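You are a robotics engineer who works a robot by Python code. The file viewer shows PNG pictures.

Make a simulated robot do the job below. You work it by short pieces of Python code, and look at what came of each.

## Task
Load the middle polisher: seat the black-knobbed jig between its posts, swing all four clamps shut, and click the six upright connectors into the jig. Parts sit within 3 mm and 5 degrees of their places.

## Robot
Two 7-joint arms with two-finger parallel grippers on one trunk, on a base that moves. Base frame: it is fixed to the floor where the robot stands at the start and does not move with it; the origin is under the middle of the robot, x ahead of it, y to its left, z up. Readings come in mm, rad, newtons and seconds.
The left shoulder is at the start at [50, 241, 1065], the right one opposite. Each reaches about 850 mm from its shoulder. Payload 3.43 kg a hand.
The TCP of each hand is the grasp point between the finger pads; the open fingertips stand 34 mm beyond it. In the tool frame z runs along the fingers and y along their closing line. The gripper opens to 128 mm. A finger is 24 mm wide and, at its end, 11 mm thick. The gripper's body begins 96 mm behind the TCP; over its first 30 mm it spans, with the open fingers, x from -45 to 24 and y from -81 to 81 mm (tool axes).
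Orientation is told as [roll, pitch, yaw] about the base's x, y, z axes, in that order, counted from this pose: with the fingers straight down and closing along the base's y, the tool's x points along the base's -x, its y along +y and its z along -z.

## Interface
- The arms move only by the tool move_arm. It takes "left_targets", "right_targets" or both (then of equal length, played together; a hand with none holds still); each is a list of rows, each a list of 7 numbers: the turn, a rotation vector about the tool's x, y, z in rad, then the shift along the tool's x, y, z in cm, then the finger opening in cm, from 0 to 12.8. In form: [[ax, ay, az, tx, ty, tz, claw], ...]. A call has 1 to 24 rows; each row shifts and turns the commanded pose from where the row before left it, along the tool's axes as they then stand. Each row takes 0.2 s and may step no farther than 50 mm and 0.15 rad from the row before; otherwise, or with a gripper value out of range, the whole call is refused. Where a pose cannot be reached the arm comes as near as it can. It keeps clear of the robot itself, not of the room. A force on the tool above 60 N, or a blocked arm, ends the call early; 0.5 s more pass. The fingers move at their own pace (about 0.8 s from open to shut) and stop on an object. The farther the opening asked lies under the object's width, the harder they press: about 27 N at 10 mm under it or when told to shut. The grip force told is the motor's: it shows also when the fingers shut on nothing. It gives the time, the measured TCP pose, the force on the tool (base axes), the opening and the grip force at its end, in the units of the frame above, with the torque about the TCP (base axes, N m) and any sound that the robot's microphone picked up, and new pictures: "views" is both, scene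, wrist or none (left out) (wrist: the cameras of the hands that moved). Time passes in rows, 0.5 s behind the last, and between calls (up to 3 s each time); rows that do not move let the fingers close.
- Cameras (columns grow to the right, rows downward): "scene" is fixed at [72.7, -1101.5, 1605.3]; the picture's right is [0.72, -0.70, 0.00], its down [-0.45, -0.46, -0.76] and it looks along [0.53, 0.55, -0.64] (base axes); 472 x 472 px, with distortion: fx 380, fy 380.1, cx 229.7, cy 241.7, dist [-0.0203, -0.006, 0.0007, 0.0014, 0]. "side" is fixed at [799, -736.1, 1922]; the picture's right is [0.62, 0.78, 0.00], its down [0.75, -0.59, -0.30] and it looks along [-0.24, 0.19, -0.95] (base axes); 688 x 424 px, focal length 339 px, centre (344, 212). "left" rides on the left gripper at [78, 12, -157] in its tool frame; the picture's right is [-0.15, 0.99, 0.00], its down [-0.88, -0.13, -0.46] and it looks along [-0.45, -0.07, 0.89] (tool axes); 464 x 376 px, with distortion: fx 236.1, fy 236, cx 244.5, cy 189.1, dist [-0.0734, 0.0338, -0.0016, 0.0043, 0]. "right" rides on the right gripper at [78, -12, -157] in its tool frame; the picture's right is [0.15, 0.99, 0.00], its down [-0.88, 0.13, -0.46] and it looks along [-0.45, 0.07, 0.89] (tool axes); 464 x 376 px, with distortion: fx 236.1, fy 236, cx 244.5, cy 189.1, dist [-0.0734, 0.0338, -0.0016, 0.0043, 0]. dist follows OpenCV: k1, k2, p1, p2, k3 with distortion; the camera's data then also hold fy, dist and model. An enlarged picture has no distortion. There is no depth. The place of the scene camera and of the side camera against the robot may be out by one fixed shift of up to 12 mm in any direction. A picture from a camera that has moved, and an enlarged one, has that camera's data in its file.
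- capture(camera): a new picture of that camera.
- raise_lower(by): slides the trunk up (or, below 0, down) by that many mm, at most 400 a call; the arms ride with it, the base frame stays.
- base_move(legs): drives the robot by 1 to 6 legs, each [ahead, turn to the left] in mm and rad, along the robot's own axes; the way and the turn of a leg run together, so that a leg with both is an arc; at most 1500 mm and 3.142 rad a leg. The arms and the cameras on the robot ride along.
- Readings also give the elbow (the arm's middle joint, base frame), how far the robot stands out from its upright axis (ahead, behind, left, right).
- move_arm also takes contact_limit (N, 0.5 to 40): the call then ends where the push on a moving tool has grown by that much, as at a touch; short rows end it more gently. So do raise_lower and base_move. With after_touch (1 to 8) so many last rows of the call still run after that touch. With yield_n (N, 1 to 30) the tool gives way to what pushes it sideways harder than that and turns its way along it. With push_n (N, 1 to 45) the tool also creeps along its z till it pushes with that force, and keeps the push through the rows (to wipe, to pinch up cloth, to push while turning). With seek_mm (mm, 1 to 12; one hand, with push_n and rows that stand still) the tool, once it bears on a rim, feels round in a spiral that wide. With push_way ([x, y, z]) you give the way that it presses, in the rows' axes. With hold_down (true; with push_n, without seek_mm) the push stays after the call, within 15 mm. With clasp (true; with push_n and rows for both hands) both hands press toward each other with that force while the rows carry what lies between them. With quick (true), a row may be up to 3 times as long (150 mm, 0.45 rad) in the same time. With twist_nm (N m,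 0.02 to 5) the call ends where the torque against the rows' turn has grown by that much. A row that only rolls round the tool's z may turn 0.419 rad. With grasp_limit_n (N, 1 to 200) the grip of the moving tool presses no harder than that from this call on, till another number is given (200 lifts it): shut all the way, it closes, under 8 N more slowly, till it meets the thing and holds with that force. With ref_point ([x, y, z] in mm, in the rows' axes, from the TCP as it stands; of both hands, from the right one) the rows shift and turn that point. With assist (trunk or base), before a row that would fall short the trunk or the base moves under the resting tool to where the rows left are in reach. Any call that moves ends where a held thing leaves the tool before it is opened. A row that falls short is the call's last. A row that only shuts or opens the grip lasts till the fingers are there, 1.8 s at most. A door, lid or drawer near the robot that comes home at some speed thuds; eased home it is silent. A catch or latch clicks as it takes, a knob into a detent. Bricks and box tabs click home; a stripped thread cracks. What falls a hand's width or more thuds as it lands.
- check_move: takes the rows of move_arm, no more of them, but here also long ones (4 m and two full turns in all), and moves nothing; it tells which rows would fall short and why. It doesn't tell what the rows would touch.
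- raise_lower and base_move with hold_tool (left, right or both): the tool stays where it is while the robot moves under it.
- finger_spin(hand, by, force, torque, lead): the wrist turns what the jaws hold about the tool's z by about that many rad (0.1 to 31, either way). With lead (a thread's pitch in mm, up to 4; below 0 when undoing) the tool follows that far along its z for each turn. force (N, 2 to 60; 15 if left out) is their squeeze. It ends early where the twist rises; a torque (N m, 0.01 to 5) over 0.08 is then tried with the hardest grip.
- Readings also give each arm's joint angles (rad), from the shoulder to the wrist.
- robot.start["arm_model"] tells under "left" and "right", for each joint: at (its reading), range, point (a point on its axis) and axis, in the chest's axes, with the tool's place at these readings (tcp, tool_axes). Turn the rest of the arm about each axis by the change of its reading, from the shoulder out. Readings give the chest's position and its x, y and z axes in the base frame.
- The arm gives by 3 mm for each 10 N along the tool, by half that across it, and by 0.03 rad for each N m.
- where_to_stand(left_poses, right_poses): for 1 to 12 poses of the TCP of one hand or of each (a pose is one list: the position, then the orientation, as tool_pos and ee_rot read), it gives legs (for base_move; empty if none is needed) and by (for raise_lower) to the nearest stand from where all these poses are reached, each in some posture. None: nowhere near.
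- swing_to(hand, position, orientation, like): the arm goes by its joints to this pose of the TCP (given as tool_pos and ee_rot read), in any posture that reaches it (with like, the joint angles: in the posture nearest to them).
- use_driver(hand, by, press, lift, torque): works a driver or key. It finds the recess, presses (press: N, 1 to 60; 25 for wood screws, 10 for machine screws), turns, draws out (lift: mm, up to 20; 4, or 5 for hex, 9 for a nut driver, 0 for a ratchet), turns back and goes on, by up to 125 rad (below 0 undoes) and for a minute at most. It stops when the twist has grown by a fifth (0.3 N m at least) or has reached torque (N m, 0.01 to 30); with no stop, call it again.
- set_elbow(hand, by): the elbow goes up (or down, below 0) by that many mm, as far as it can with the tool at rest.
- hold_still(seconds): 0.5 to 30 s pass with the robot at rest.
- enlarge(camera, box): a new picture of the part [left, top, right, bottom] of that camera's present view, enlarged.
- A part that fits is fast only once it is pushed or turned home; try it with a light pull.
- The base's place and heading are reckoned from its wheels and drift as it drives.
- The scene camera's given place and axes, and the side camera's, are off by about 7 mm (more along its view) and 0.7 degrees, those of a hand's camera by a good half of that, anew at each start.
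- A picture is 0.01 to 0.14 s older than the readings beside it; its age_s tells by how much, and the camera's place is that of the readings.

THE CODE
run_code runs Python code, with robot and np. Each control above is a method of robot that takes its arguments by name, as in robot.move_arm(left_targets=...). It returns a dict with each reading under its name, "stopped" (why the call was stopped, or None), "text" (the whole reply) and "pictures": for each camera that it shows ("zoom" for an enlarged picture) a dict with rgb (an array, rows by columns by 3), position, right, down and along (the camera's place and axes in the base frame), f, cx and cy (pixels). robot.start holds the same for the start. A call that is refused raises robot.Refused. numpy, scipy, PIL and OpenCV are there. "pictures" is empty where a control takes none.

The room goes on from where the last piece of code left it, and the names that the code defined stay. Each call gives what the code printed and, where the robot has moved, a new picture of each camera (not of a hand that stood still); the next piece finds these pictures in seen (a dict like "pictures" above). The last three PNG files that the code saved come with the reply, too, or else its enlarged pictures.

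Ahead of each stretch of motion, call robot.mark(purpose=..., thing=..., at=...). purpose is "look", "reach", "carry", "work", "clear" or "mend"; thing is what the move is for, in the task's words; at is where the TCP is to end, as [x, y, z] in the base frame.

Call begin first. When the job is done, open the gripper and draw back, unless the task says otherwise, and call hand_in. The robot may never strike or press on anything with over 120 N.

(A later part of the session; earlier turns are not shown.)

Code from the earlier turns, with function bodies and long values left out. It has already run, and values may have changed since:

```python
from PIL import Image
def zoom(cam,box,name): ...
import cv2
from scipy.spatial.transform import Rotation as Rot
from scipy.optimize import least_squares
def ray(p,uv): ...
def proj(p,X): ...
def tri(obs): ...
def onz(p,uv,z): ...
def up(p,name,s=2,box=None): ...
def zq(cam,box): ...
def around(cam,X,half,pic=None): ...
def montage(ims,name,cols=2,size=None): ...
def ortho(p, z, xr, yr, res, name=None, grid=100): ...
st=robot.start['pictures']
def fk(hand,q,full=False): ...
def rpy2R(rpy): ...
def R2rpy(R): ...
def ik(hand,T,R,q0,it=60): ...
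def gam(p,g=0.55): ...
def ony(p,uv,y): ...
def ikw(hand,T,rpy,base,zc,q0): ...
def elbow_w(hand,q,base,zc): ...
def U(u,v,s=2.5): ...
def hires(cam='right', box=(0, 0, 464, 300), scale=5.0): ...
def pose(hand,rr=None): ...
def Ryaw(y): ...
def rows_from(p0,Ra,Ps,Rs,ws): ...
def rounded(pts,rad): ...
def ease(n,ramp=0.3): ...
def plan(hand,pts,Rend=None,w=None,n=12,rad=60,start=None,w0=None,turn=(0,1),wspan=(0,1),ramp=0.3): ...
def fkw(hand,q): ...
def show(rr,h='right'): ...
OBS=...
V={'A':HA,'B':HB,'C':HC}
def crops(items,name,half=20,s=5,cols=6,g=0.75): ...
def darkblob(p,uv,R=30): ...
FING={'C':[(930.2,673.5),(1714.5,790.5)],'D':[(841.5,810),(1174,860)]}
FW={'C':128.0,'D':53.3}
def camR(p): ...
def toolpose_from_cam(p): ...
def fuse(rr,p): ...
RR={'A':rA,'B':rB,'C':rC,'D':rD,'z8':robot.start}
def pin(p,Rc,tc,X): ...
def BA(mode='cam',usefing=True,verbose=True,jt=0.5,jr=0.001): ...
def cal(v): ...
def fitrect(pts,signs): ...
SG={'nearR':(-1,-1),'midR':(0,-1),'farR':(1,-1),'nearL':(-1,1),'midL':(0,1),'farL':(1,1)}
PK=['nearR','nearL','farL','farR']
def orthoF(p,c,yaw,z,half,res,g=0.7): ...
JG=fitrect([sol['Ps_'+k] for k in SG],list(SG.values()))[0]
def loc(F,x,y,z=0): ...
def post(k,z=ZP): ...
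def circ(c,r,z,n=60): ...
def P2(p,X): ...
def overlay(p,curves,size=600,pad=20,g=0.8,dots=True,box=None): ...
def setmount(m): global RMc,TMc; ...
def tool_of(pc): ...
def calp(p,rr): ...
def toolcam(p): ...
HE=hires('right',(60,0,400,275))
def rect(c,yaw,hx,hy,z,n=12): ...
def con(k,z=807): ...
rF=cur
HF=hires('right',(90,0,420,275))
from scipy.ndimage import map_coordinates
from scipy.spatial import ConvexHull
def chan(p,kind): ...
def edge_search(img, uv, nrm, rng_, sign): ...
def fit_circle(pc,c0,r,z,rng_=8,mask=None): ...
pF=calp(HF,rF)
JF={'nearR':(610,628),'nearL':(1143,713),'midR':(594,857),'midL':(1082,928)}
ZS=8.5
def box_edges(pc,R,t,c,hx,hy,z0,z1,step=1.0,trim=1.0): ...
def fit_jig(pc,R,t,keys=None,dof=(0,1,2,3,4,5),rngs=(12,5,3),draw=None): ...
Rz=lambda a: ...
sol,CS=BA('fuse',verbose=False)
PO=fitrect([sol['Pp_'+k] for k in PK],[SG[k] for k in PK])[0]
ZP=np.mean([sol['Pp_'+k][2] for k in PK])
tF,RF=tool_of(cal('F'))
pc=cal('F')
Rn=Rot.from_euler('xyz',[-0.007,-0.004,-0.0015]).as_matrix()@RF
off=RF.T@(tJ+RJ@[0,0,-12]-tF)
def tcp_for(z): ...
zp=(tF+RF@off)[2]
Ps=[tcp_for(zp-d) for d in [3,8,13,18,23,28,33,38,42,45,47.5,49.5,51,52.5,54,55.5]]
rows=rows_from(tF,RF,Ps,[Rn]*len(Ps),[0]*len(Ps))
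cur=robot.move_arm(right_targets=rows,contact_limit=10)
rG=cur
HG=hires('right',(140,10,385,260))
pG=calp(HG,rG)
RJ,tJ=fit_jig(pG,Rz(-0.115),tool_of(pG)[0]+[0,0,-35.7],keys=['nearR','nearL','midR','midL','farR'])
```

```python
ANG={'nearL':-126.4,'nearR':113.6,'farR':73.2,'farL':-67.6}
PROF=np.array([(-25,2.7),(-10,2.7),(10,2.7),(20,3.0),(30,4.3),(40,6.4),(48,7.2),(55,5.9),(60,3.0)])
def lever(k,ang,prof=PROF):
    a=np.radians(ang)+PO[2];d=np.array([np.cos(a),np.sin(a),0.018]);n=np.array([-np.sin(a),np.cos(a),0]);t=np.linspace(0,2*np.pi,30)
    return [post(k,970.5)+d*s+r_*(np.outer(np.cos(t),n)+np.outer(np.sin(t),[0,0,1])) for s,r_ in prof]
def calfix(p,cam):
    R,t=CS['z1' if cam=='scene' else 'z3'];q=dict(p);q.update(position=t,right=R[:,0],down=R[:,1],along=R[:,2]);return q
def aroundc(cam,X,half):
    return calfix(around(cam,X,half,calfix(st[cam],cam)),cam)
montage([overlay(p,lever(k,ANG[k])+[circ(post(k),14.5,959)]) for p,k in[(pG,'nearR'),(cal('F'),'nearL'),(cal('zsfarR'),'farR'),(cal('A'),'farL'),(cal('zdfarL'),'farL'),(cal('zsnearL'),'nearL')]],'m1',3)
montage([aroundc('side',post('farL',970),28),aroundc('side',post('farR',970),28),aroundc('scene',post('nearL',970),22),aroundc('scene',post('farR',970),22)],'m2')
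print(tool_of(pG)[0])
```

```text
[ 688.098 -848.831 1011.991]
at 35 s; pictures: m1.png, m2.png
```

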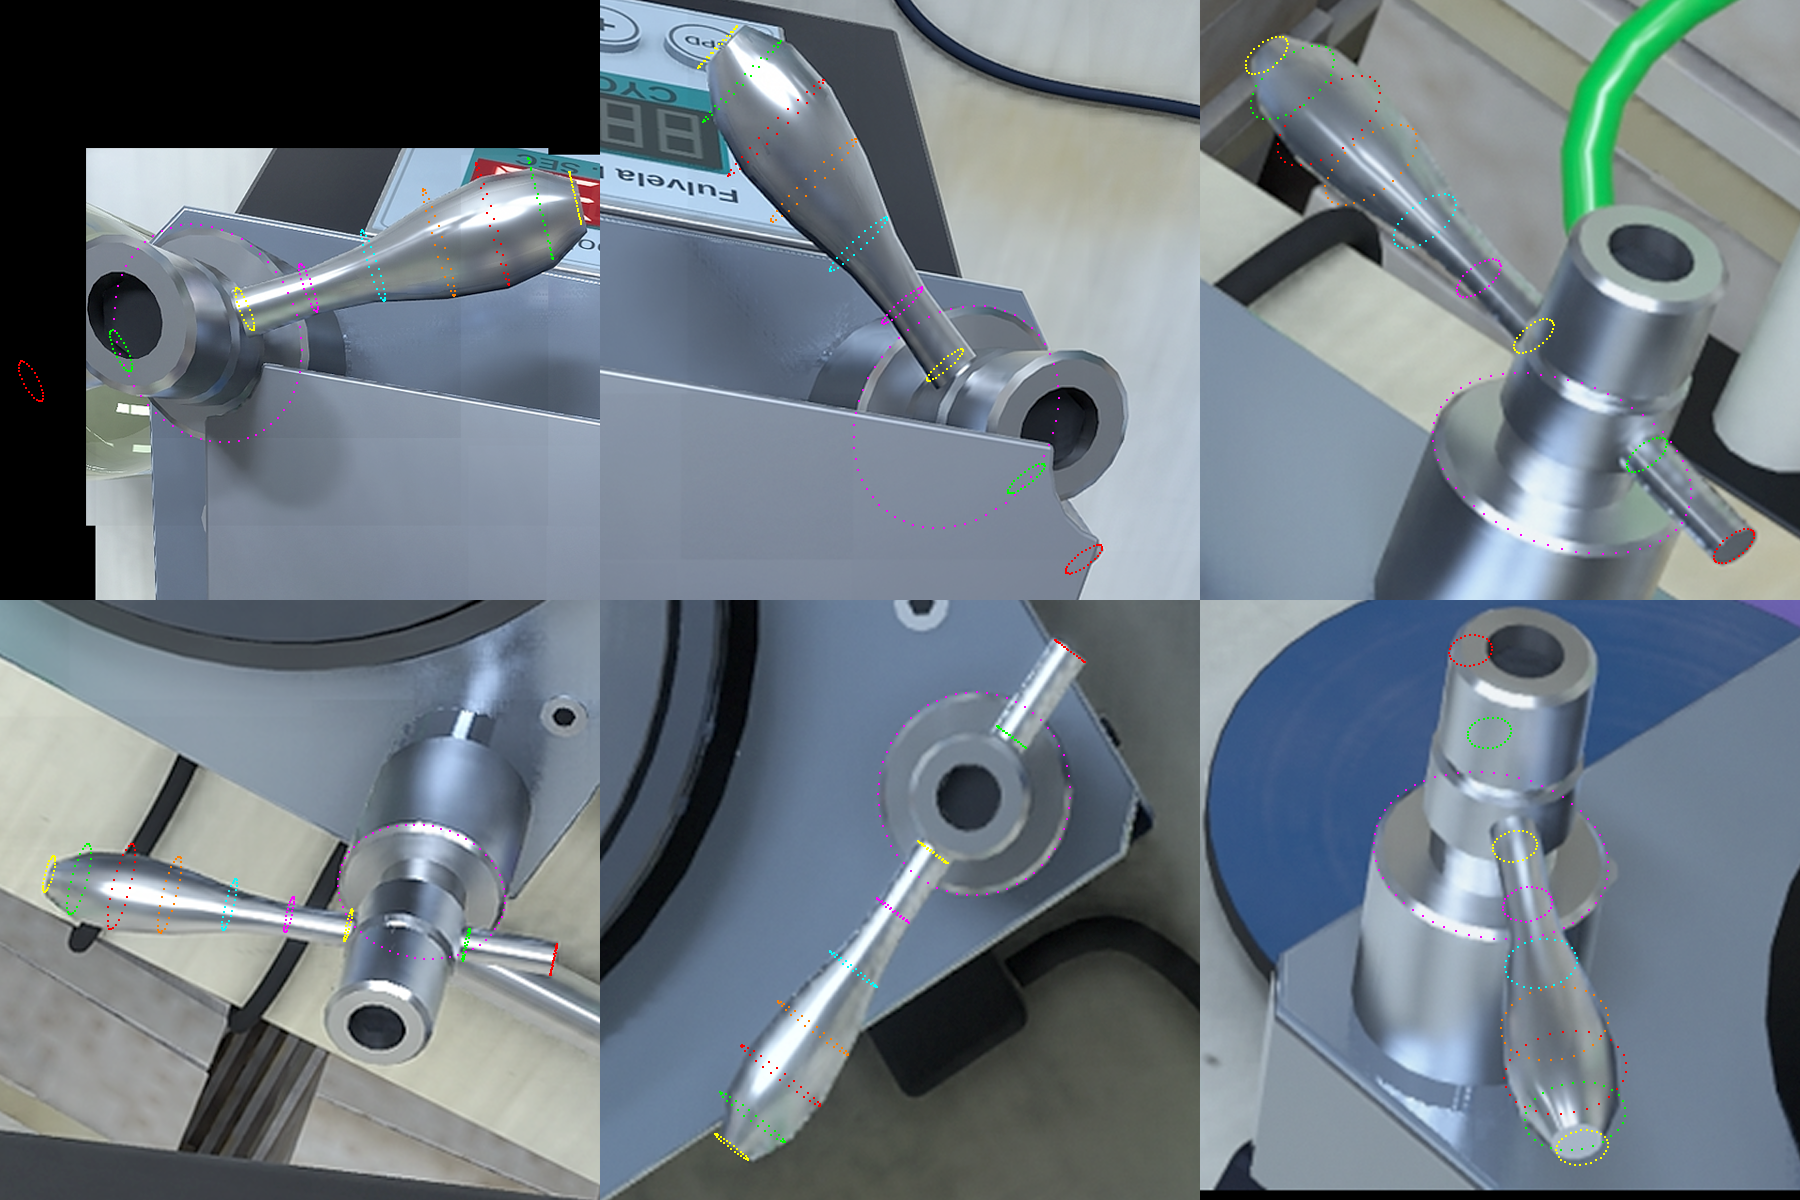

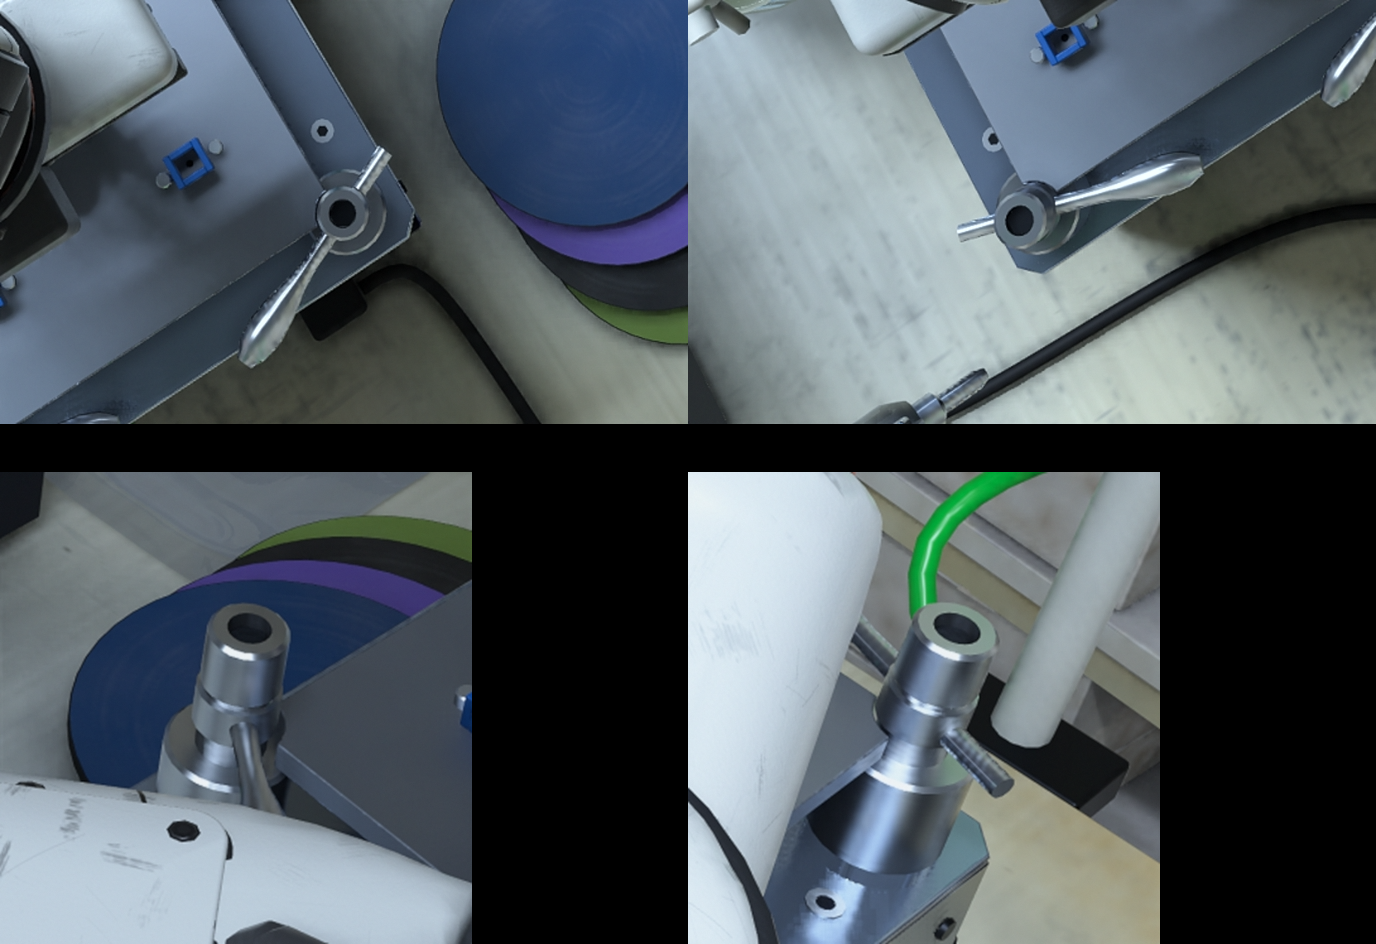

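```python
g1=calfix(zq('scene',[340,230,472,420]),'scene');g2=calfix(zq('side',[190,300,310,424]),'side')
montage([g1,g2],'m1')
print('bottle head',tri([(cal('F'),(140,280)),(cal('A'),(120,298))]))
print('bottle nozzle',tri([(cal('F'),(160,462)),(cal('A'),(101,410))]))
print('gun nozzle',tri([(cal('F'),(345,996)),(cal('B'),(195,705)),(cal('A'),(75,783))]))
print('gun button',tri([(cal('F'),(190,1043)),(cal('B'),(90,703))]))
sc=calfix(st['scene'],'scene')
print('gun grip',tri([(cal('F'),(10,1190)),(sc,(452,286))]))
```

```text
bottle head (array([  597.061, -1010.004,   904.794]), array([2.497, 2.497]))
bottle nozzle (array([  634.165, -1011.695,   902.532]), array([0.2, 0.2]))
gun nozzle (array([  794.637, -1003.59 ,   868.163]), array([0.497, 0.632, 0.269]))
gun button (array([  784.093, -1026.122,   921.64 ]), array([0.728, 0.728]))
gun grip (array([  789.962, -1037.687,   996.726]), array([9.919, 9.919]))
at 35 s; pictures: m1.png
```

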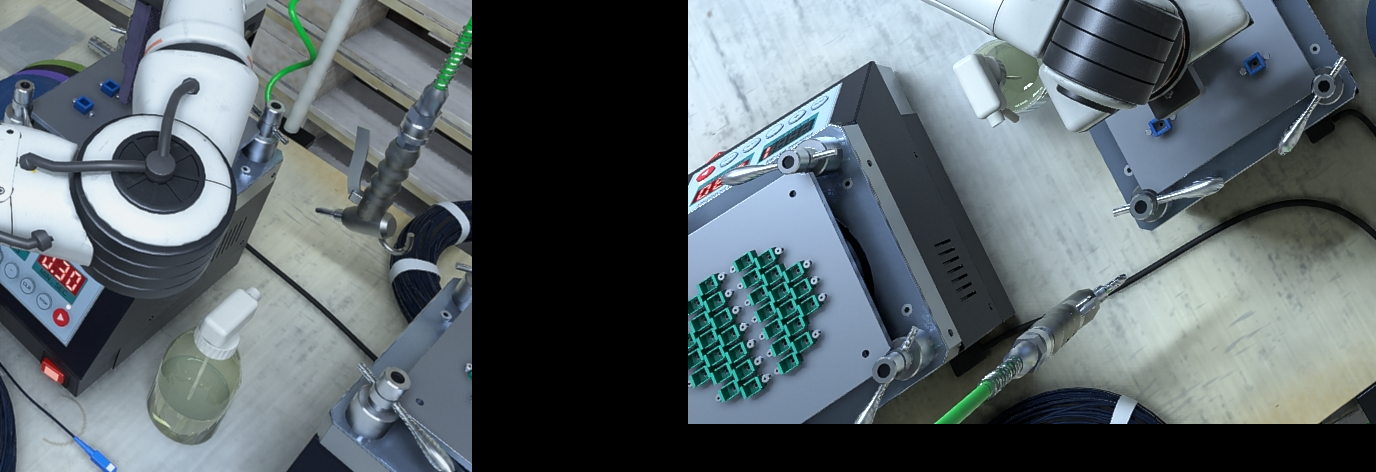

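```python
print('hose',tri([(g1,(433,95)),(g2,(1012-688,370))]),tri([(g1,(466,25)),(g2,(986-688,388))]))
PROF=np.array([(-25,2.6),(-10,2.6),(10,2.6),(20,2.8),(30,4.0),(40,5.9),(48,6.6),(55,5.2),(60,2.7)])
SENSE={'nearR':1,'nearL':-1,'farR':-1,'farL':1};SHUT={'nearR':225,'nearL':-225,'farR':-45,'farL':45}
ss=np.linspace(10,60,101);rs=np.interp(ss,*PROF.T)
def gap(c,ang,psi,hx=11.7,hy=11.2,cr=2.5):
    a=np.radians(ang);q=np.outer(ss,[np.cos(a),np.sin(a)])-c
    q=q@Rz(psi)[:2,:2];d=np.abs(q)-[hx-cr,hy-cr]
    return (np.linalg.norm(np.maximum(d,0),axis=1)+np.minimum(d.max(1),0)-cr-rs).min()
def pusher(k,ang,psi=0,rho=46,clear=0):
    a=np.radians(ang);d=np.array([np.cos(a),np.sin(a)]);n=SENSE[k]*np.array([-np.sin(a),np.cos(a)])
    from scipy.optimize import brentq
    o=brentq(lambda o:gap(rho*d-o*n,ang,psi)-clear,5,60)
    return np.array([SG[k][0]*PO[3],SG[k][1]*PO[4]])+rho*d-o*n
for a_ in range(114,230,15): print(a_,pusher('nearR',a_))
s0=pusher('nearR',ANG['nearR'],clear=5);print(s0)
tG,RG=tool_of(pG)
robot.mark(purpose="clear",thing="black-knobbed jig",at=[float(x) for x in tG])
cur=robot.move_arm(right_targets=[[0,0,0,0,0,0.15,0],[0,0,0,0,0,0,3.8]]);show(cur)
T1=loc(PO,*s0,1011)
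robot.mark(purpose="reach",thing="near right clamp",at=[float(x) for x in T1])
rows=plan('right',[loc(PO,-42,0,1024),loc(PO,*s0,1026),T1],Ryaw(PO[2]),w=0,w0=38,n=9,rad=[15,12],wspan=(0.3,0.7))
cur=robot.move_arm(right_targets=rows);show(cur);rH=cur
HH=hires('right',(120,30,400,260));pH=calp(HH,rH)
Image.fromarray(HH['rgb']).save('HH.png')
RJ,tJ=fit_jig(pH,Rz(-0.115),np.array([PO[0],PO[1],976]),keys=['nearL','midL','farL'],dof=(0,1,2,5))
for k in('nearR','nearL'): print(k,fit_circle(pH,post(k),4.7,ZP,12)[0],post(k))
```

```text
hose (array([  788.04 , -1042.982,  1063.407]), array([3.599, 3.599])) (array([  786.417, -1037.219,  1136.465]), array([1.577, 1.577]))
114 [-81.525 -28.701]
129 [-93.815 -29.798]
144 [-106.127  -34.611]
159 [-117.352  -43.923]
174 [-125.428  -56.258]
189 [-129.863  -68.233]
204 [-131.82   -79.313]
219 [-130.765  -91.422]
[-76.608 -26.708]
t 36.6 stopped: None
   right_tool_pos [687.6, -850.6, 1009.4]
   right_ee_rot [-0.005, -0.003, -0.114]
   right_contact_force [0.0, 0.3, 0.7]
   right_moment [-0.02, 0.03, 0.01]
   right_gripper_width 38.5
   right_finger_force 0.1
   right_joint angles [1.73, 1.449, -1.492, 1.602, -1.55, 1.806, -2.527]
   right_elbow [420.3, -972.4, 1176.3]
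   right joints allow a turn about the tool's z of [5.411, -0.349]
   chest position [136.8, -494.6, 1163.5]
t 38.7 stopped: None
   right_tool_pos [608.1, -865.9, 1011.0]
   right_ee_rot [-0.001, -0.004, -0.115]
   right_contact_force [-0.8, -1.3, -0.7]
   right_moment [0.0, 0.02, -0.01]
   right_gripper_width 0.0
   right_finger_force 18.7
   right_joint angles [1.726, 1.693, -1.44, 1.897, -1.499, 1.845, -2.47]
   right_elbow [354.2, -1000.7, 1164.4]
   right joints allow a turn about the tool's z of [5.411, -0.524]
   chest position [136.8, -494.6, 1163.5]
jigfit n 86 med 0.05 bias -0.21 t [ 688.057 -850.677  975.702] rot [0.0, 0.0, -0.1161]
nearR [ 597.702 -919.137    4.718] [ 597.944 -918.667  994.5  ]
nearL [ 615.938 -761.812    4.73 ] [ 616.058 -761.556  994.5  ]
at 39 s; pictures: scene, right, side, HH.png
```

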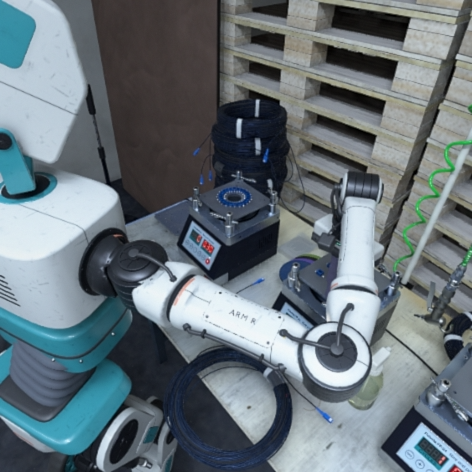

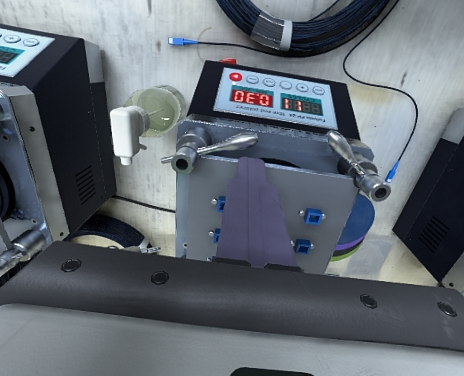

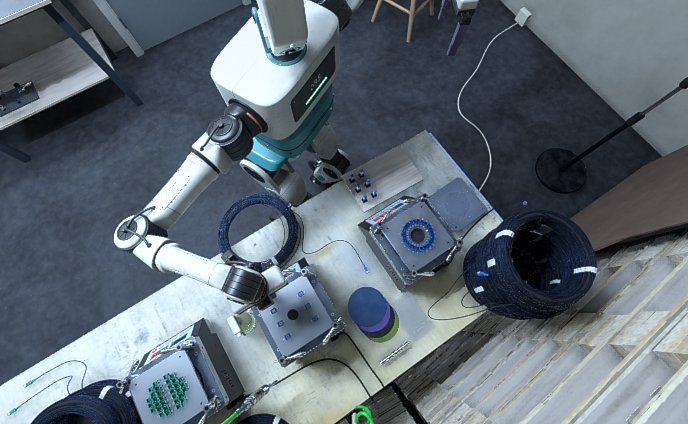

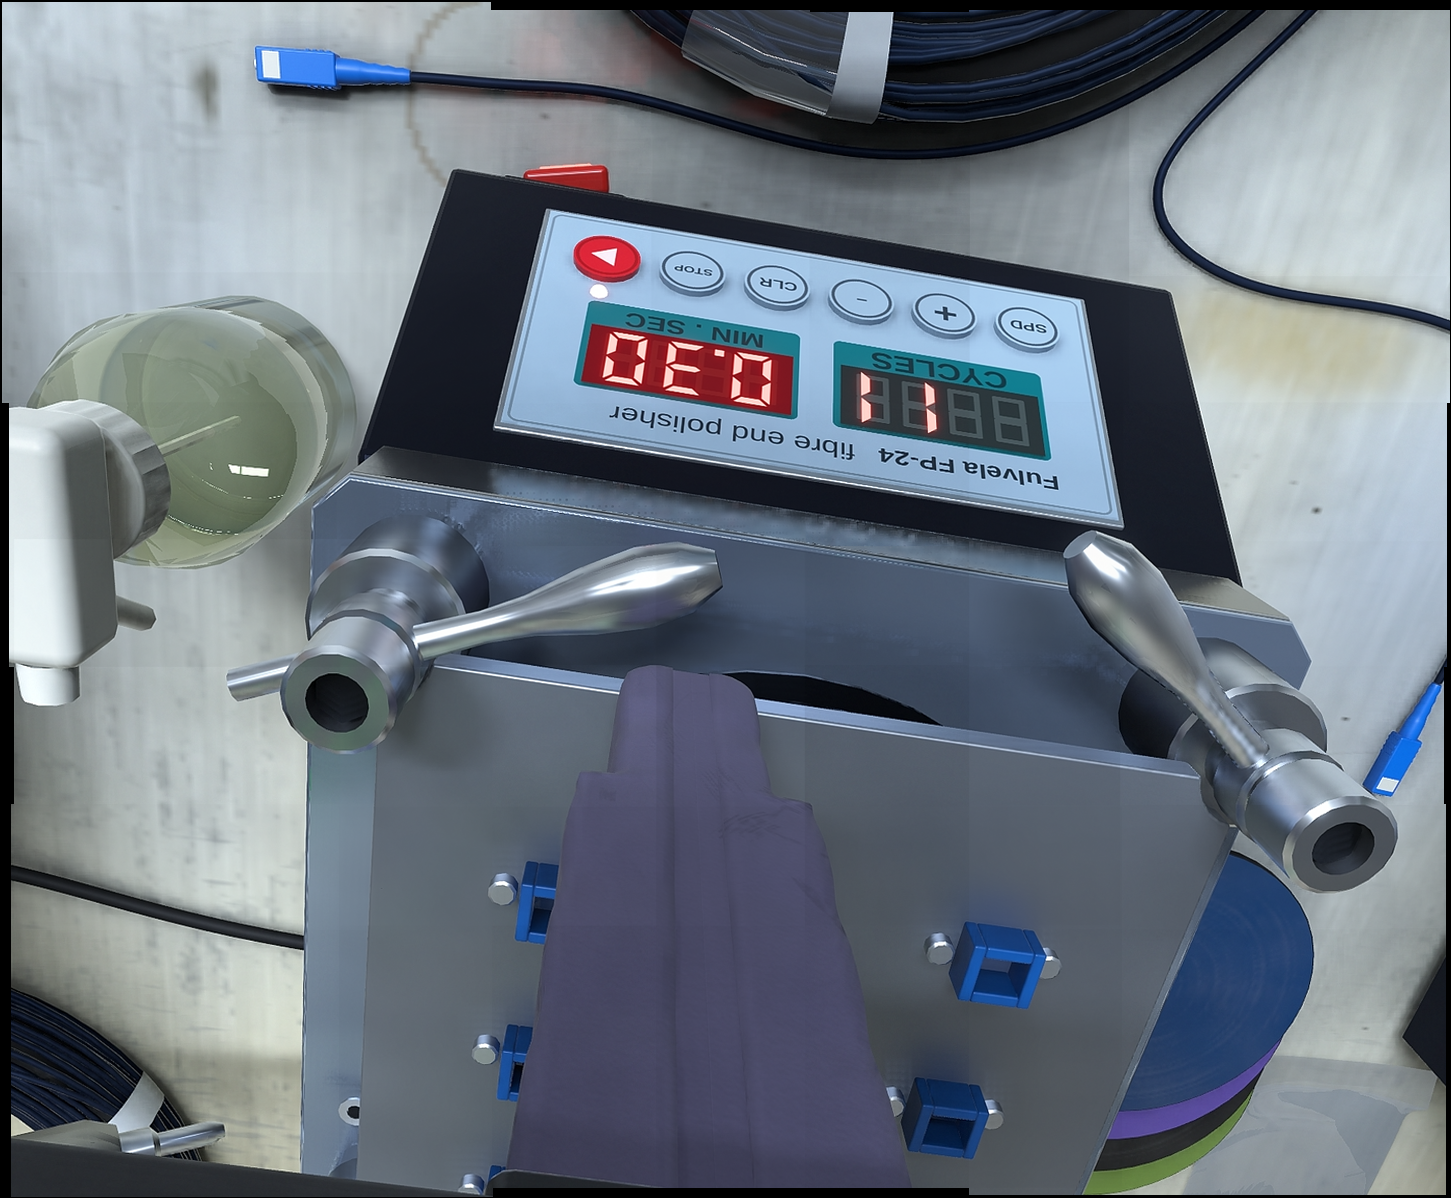

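```python
def arcpts(k,a0,a1,n,psi=0,ztop=1002.8,zlow=998):
    out=[]
    for a_ in np.linspace(a0,a1,n):
        c=pusher(k,a_,psi);clr=abs(c[0])-80-12*(abs(np.cos(psi))+abs(np.sin(psi)))
        out.append(loc(PO,*c,ztop-(ztop-zlow)*np.clip((clr-3)/10,0,1)))
    return out
tH,RH=tool_of(pH)
Ps=[loc(PO,*s0,1006.5),loc(PO,*pusher('nearR',ANG['nearR'],clear=3.5),1003)]+arcpts('nearR',ANG['nearR'],225,22)
rows=rows_from(tH,RH,Ps,[Ryaw(PO[2])]*24,[0]*24)
print(robot.check_move(right_targets=rows)['text'])
robot.mark(purpose="work",thing="near right clamp",at=[float(x) for x in Ps[-1]])
cur=robot.move_arm(right_targets=rows,contact_limit=9);show(cur);rI=cur
HI=hires('right',(150,90,400,260));pI=calp(HI,rI)
Image.fromarray(HI['rgb']).save('HI.png')
```

```text
every row is in reach
t 43.9 stopped: None
   right_tool_pos [549.4, -929.2, 998.6]
   right_ee_rot [0.002, -0.004, -0.113]
   right_contact_force [-0.3, 1.1, 0.3]
   right_moment [0.05, 0.01, 0.03]
   right_gripper_width 0.0
   right_finger_force 18.6
   right_joint angles [1.614, 1.969, -1.368, 1.977, -1.489, 1.798, -2.667]
   right_elbow [268.7, -1016.7, 1163.6]
   right joints allow a turn about the tool's z of [5.585, -0.349]
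   chest position [136.2, -494.5, 1165.3]
at 44 s; pictures: scene, right, side, HI.png
```

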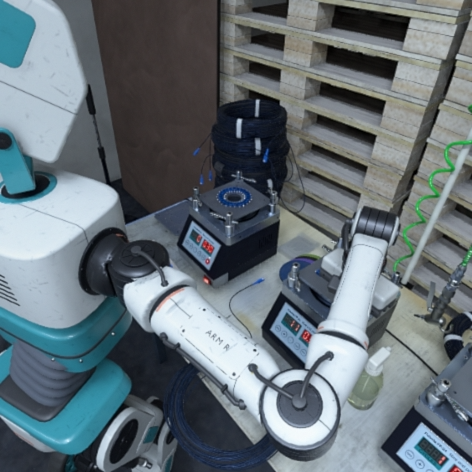

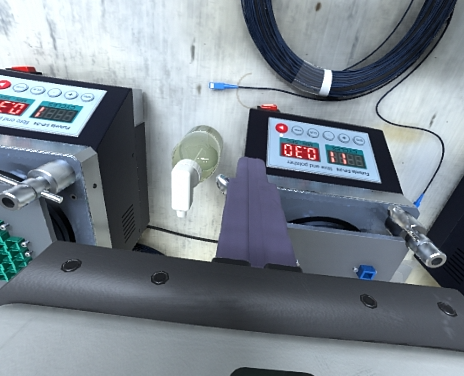

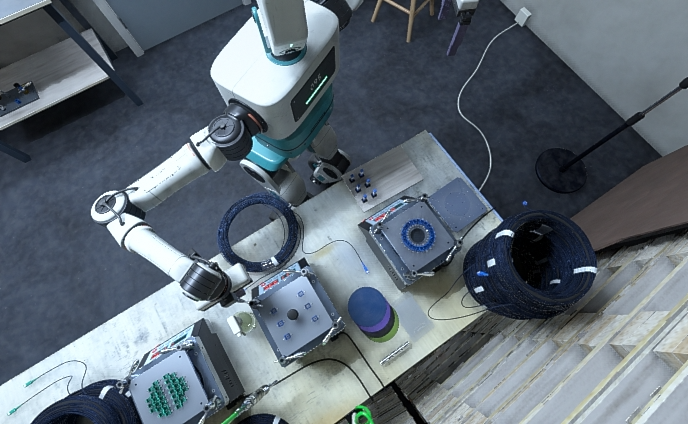

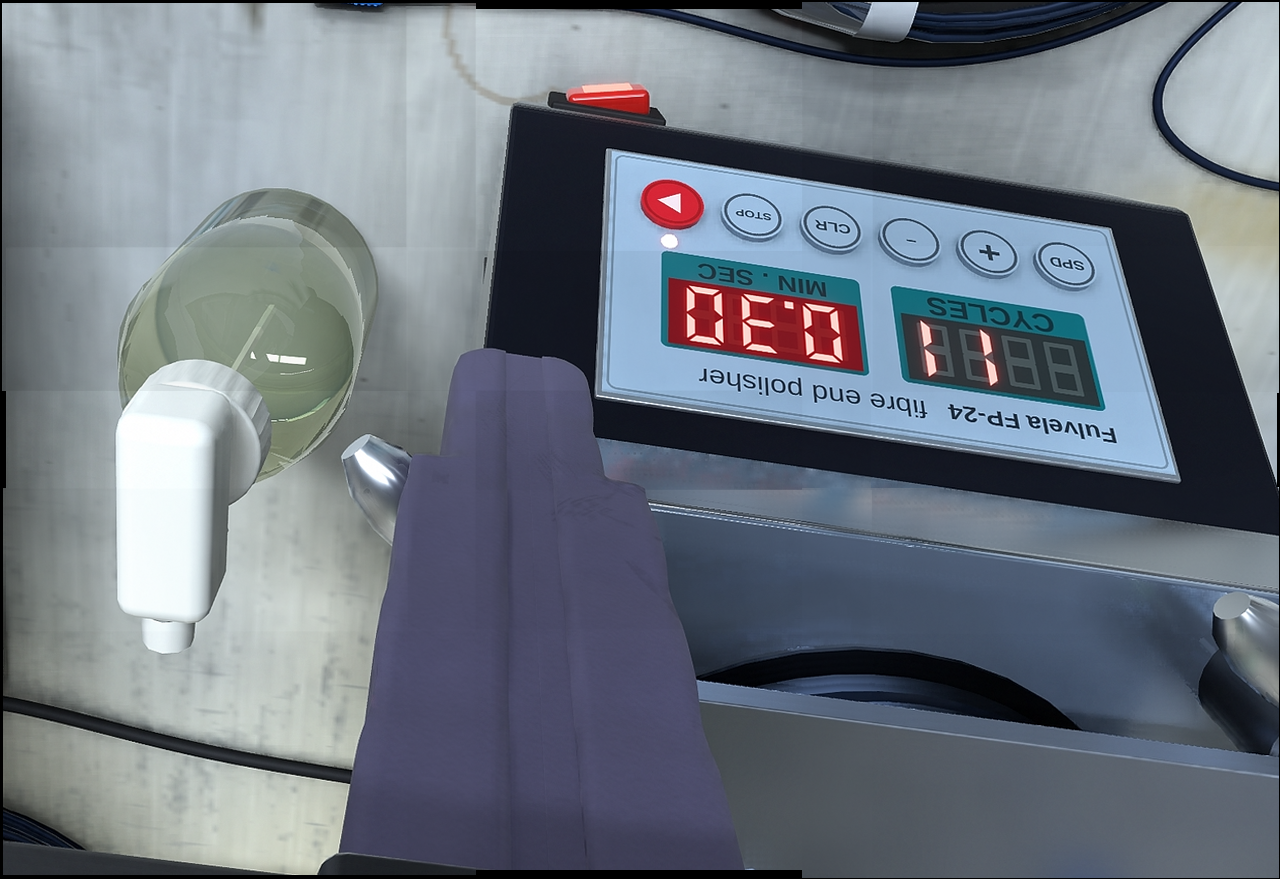

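```python
print(cur['text'])
def angle_of(k,p,uv,z=971.6):
    dd=onz(p,uv,z)-post(k);return np.hypot(*dd[:2]),np.degrees(np.arctan2(dd[1],dd[0])-PO[2])
print(angle_of('nearR',pI,(355,447)))
q=aroundc('side',post('nearR',970),28)
montage([q,overlay(q,lever('nearR',225,PROF),424)],'m1')
```

```text
time_s: 43.9
left_tool_pos: [330.7, 11.7, 1121.3]
left_ee_rot: [0.002, -0.004, 0.996]
left_contact_force: [0.2, -0.6, 0.1]
left_moment: [-0.01, 0.0, 0.02]
left_gripper_width: 127.9
left_finger_force: 0.0
left_joint angles: [2.334, 1.342, -1.796, 1.862, -1.246, 2.014, -1.918]
left_elbow: [65.2, 52.1, 1222.1]
right_tool_pos: [549.4, -929.2, 998.6]
right_ee_rot: [0.002, -0.004, -0.113]
right_contact_force: [-0.3, 1.1, 0.3]
right_moment: [0.05, 0.01, 0.03]
right_gripper_width: 0.0
right_finger_force: 18.6
right_joint angles: [1.614, 1.969, -1.368, 1.977, -1.489, 1.798, -2.667]
right_elbow: [268.7, -1016.7, 1163.6]
right joints allow a turn about the tool's z of: [5.585, -0.349]
trunk travel left (down, up): [-336.0, 65.0]
robot x, y, heading: [137.0, -499.2, 0.343]
stands out: [413.0, 280.0, 601.0, 619.0]
chest position: [136.2, -494.5, 1165.3]
chest axes: [[0.941, 0.3384, -0.0001], [-0.3384, 0.941, 0.0], [0.0, 0.0, 1.0]]
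(np.float64(58.82061088799916), np.float64(-135.45926910835223))
at 44 s; pictures: m1.png
```

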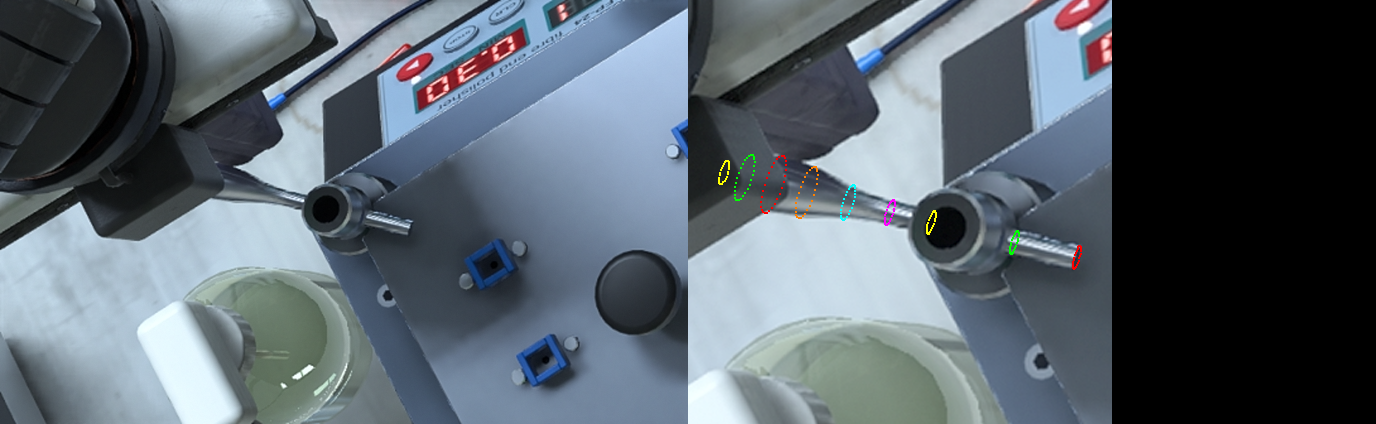

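```python
tI,RI=tool_of(pI)
Ps=arcpts('nearR',226.5,237,8)
rows=rows_from(tI,RI,Ps,[Ryaw(PO[2])]*8,[0]*8)
cur=robot.move_arm(right_targets=rows,contact_limit=5);show(cur);rI=cur
HI=hires('right',(190,140,267,202));pI=calp(HI,rI)
q=aroundc('side',post('nearR',970),28)
montage([HI,q,overlay(pI,lever('nearR',225,PROF[-3:]),424),overlay(q,lever('nearR',225,PROF),424)],'m1')
```

```text
t 45.1 stopped: stopped in row 3 (right hand): the force on the tool changed by as much as was asked; the commanded pose now lies on the row's line, as far along as the tool got
   right_tool_pos [548.9, -930.4, 999.3]
   right_ee_rot [0.003, 0.009, -0.108]
   right_contact_force [0.3, 2.4, 1.0]
   right_moment [0.03, -0.03, 0.02]
   right_gripper_width 0.0
   right_finger_force 18.5
   right_joint angles [1.609, 1.962, -1.367, 1.96, -1.484, 1.805, -2.679]
   right_elbow [272.4, -1012.4, 1168.3]
   right joints allow a turn about the tool's z of [5.585, -0.349]
   chest position [136.0, -494.0, 1165.3]
   stopped in row 3 (right hand) the force on the tool changed by as much as was asked; the commanded pose now lies on the row's line, as far along as the tool got
at 45 s; pictures: scene, side, m1.png
```

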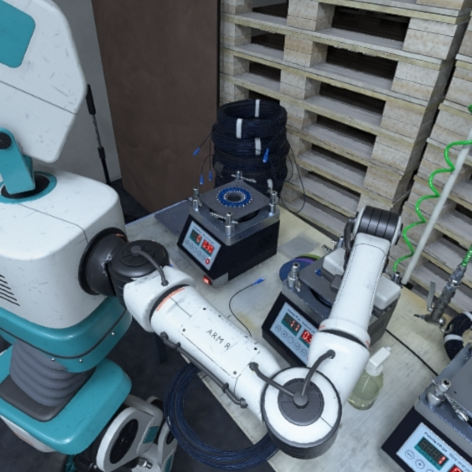

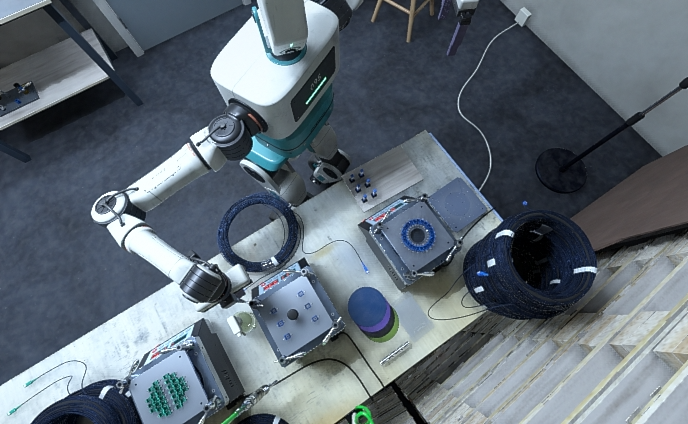

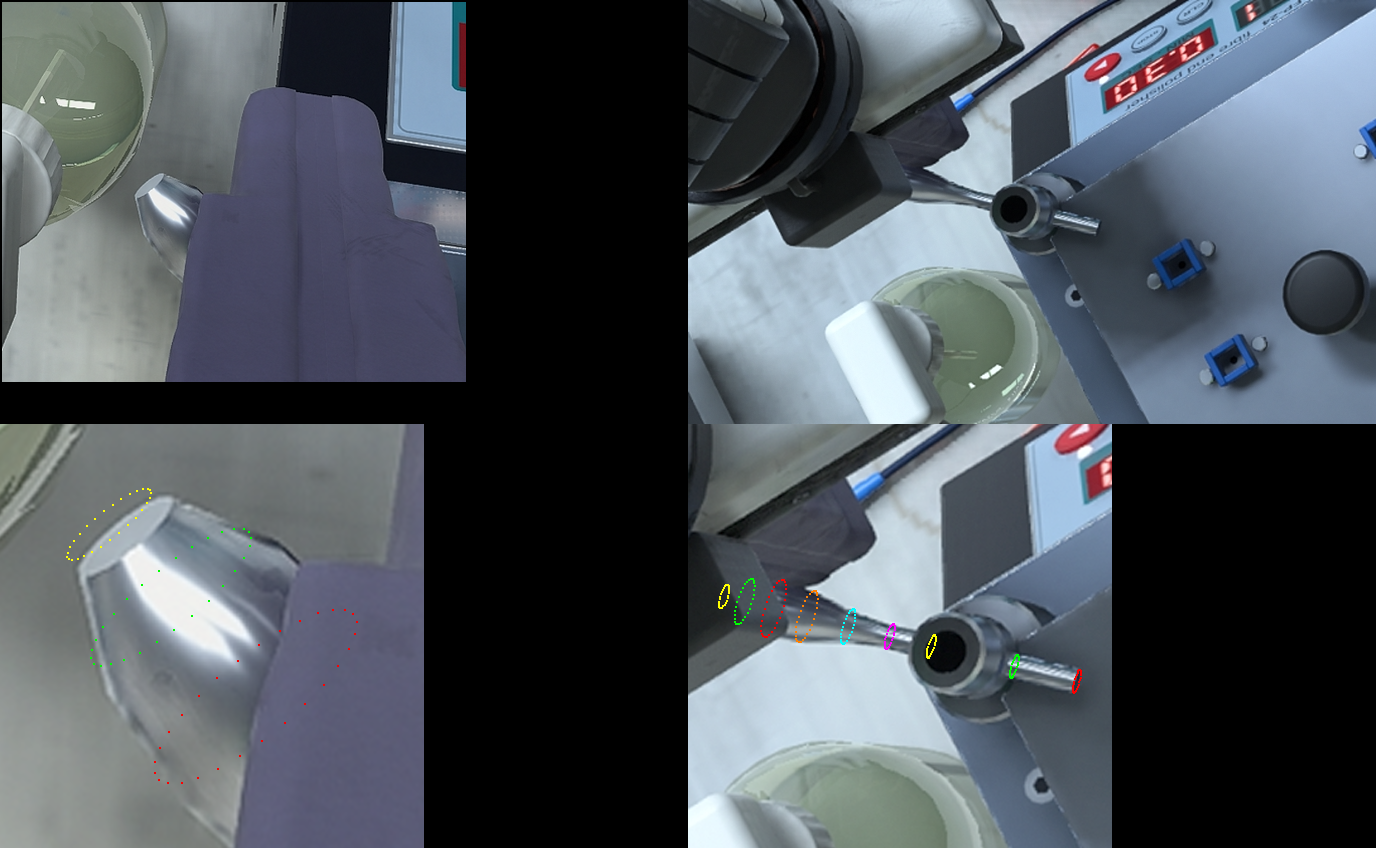

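```python
RP=Ryaw(PO[2])
k='nearL';s0=pusher(k,ANG[k],clear=4);print(s0)
T1=loc(PO,*s0,1003)
robot.mark(purpose="reach",thing="near left clamp",at=[float(x) for x in T1])
rows=plan('right',[loc(PO,-130,-65,1004),loc(PO,-90,-10,1008),T1],RP,w=0,n=7,rad=25,start=(tool_of(pI)[0],RP))
cur=robot.move_arm(right_targets=rows);show(cur)
Ps=arcpts(k,ANG[k],-220,19)+arcpts(k,-222.5,-229,4)
robot.mark(purpose="work",thing="near left clamp",at=[float(x) for x in Ps[-3]])
cur=robot.move_arm(right_targets=rows_from(pose('right')[0],RP,Ps,[RP]*len(Ps),[0]*len(Ps)),contact_limit=7);show(cur);rJ=cur
HJ=hires('right',(100,140,330,260));pJ=calp(HJ,rJ)
q=aroundc('side',post(k,970),28)
Image.fromarray(HJ['rgb']).save('HJ.png')
montage([q,overlay(q,lever(k,-224.5,PROF),424)],'m1')
```

```text
[-88.42   26.974]
t 46.8 stopped: None
   right_tool_pos [604.9, -814.0, 1002.7]
   right_ee_rot [-0.004, 0.002, -0.116]
   right_contact_force [-0.6, -0.2, 0.3]
   right_moment [-0.02, 0.01, -0.04]
   right_gripper_width 0.0
   right_finger_force 18.4
   right_joint angles [1.552, 1.618, -1.309, 1.997, -1.468, 1.794, -2.288]
   right_elbow [375.5, -994.4, 1167.7]
   right joints allow a turn about the tool's z of [5.236, -0.698]
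   chest position [136.2, -494.4, 1165.3]
t 51.7 stopped: None
   right_tool_pos [570.8, -737.7, 996.5]
   right_ee_rot [-0.004, 0.004, -0.118]
   right_contact_force [-0.6, -2.9, -0.5]
   right_moment [-0.06, 0.0, -0.03]
   right_gripper_width 0.0
   right_finger_force 19.4
   right_joint angles [1.527, 1.501, -1.276, 2.189, -1.424, 1.782, -1.976]
   right_elbow [408.0, -978.4, 1170.5]
   right joints allow a turn about the tool's z of [4.887, -0.873]
   chest position [136.1, -495.0, 1165.3]
at 52 s; pictures: scene, right, side, HJ.png, m1.png
```

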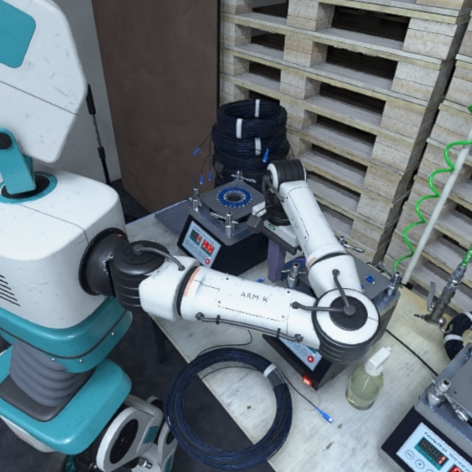

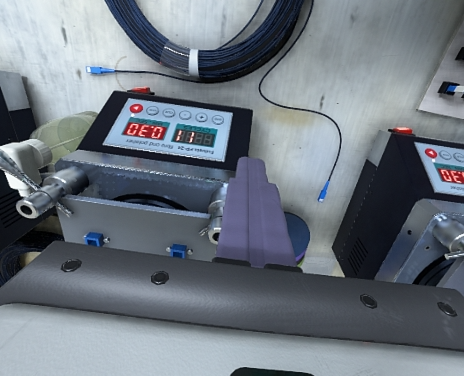

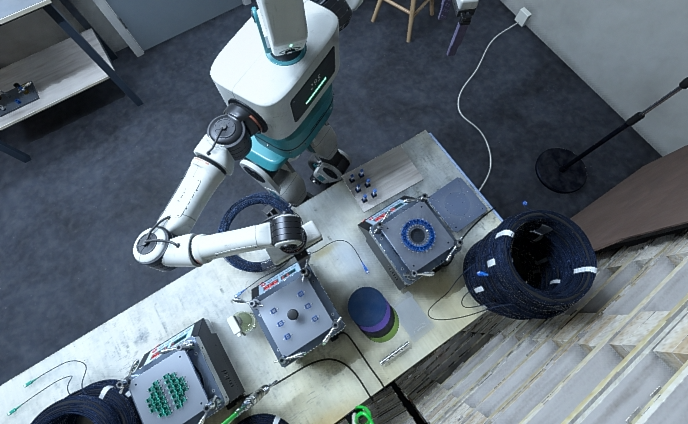

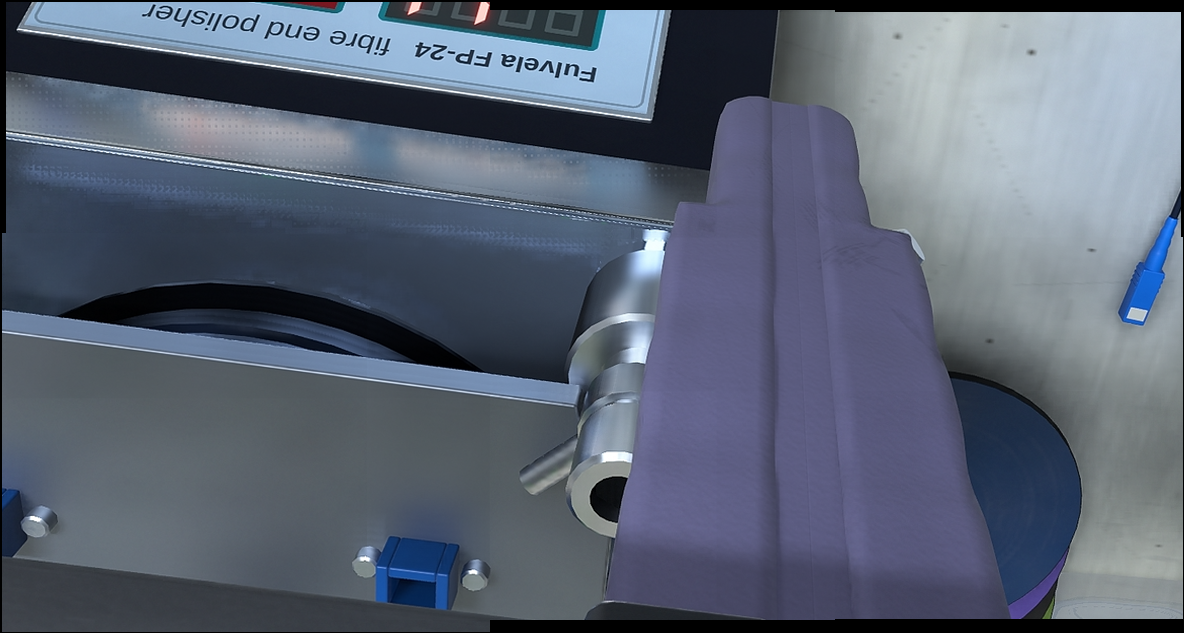

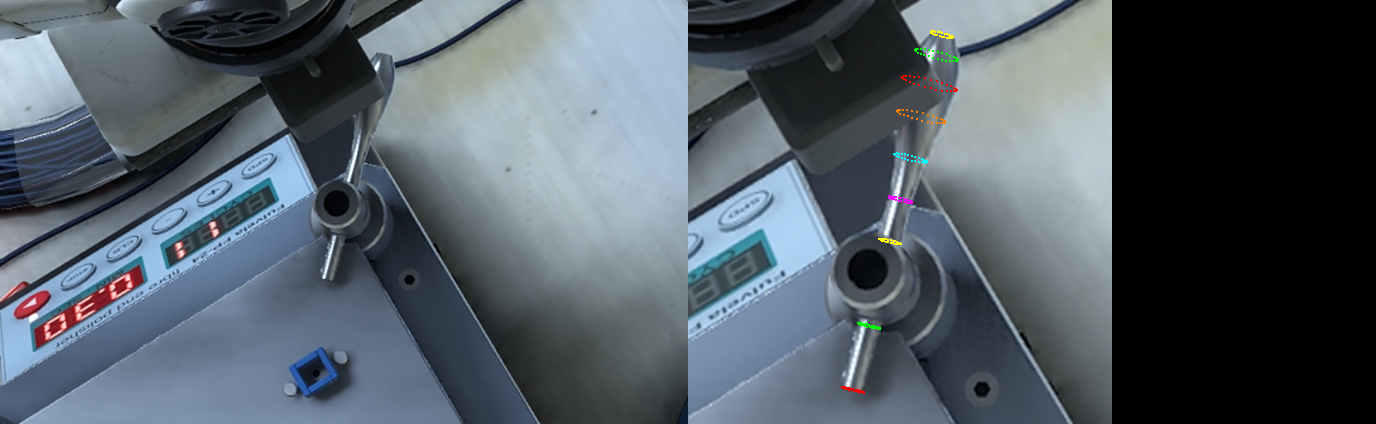

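```python
def arcposes(k,angs,psi1,lean,a_ramp):
    Ps=[];Rs=[]
    for a_ in angs:
        f=np.clip((abs(a_-ANG[k])-a_ramp[0])/(a_ramp[1]-a_ramp[0]),0,1);f=f*f*(3-2*f)
        psi=np.radians(psi1)*f;c=pusher(k,a_,psi)
        clr=abs(c[0])-80-12*(abs(np.cos(psi))+abs(np.sin(psi)))
        h=2.7+6.5*np.clip((clr-3)/12,0,1)
        l=np.array([lean[0],lean[1],0])*f   # where the wrist leans to, rad
        R=Rot.from_rotvec(np.cross([0,0,1],l)).as_matrix()@Ryaw(PO[2]+psi)
        Ps.append(loc(PO,*c,971.5)-R[:,2]*(34-h));Rs.append(R)
    return Ps,Rs
k='farR';s0=pusher(k,ANG[k],clear=4);print(s0)
T1=loc(PO,*s0,1003.3)
angs=np.r_[np.linspace(ANG[k],-40,20),np.linspace(-42.5,-49,4)]
PsR,RsR=arcposes(k,angs,48,(-0.17,0.17),(20,105))
hose=np.array([[788,-1043,z] for z in range(950,1400,10)],float)
for P_,R_ in zip(PsR,RsR):
    q_=(hose-P_)@R_
    dist=min(np.linalg.norm(np.maximum(np.maximum(np.array(lo_)-q_,q_-np.array(hi_)),0),axis=1).min() for lo_,hi_ in[((-45,-85,-180),(30,85,-96)),((50,-38,-190),(102,15,-140)),((-55,-55,-290),(55,55,-180))])
    wrist=P_-236*R_[:,2]
    print(P_.round(0),round(dist),round(np.linalg.norm(wrist-[265,-704,1165])))
print(np.linalg.norm(np.array(rows_from(T1,RP,PsR,RsR,[0]*24))[:,:3],axis=1).max())
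rows=plan('right',[loc(PO,-130,90,1056),loc(PO,*s0,1056),T1],RP,w=0,n=12,rad=30,start=(tool_of(pJ)[0],RP))
print(plan.Ps)
print(robot.check_move(right_targets=rows+rows_from(T1,RP,PsR[1::2],RsR[1::2],[0]*12))['text'])
```

```text
[ 72.086 -28.16 ]
[ 760. -887. 1003.] 67 533
[ 765. -887. 1003.] 67 537
[ 770. -888. 1003.] 67 542
[ 774. -889. 1003.] 67 547
[ 779. -890. 1003.] 66 551
[ 784. -892. 1000.] 65 554
[ 788. -895.  998.] 64 557
[ 792. -899.  996.] 62 558
[ 796. -903.  996.] 58 559
[ 799. -908.  996.] 53 558
[ 802. -912.  996.] 49 556
[ 803. -915.  996.] 48 553
[ 805. -918.  996.] 49 551
[ 806. -922.  996.] 50 548
[ 807. -926.  996.] 51 546
[ 807. -932.  996.] 52 544
[ 806. -937.  996.] 50 543
[ 805. -943.  996.] 47 542
[ 803. -949.  996.] 42 542
[ 801. -954.  996.] 37 542
[ 800. -956.  996.] 35 542
[ 799. -958.  996.] 33 542
[ 798. -959.  996.] 31 541
[ 797. -961.  996.] 29 541
0.09148404999559816
[[ 570.672 -738.248 1001.964]
 [ 570.235 -740.299 1018.003]
 [ 572.676 -745.967 1043.868]
 [ 597.976 -766.756 1056.   ]
 [ 628.9   -789.967 1056.   ]
 [ 659.824 -813.179 1056.   ]
 [ 690.748 -836.391 1056.   ]
 [ 721.672 -859.602 1056.   ]
 [ 749.787 -880.705 1049.256]
 [ 756.422 -885.686 1024.653]
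 [ 756.422 -885.686 1008.606]
 [ 756.422 -885.686 1003.3  ]]
right hand would fall short: row 17, 18, 19, 20, 21, 22, 23, 24 (row 17: joint 7 at its end (1 is at the shoulder); short by 12.0 mm and 0.157 rad; another posture of the arm reaches the last pose; with assist the robot looks for a place from which the rows are in reach)
at 52 s; pictures: scene, side
```

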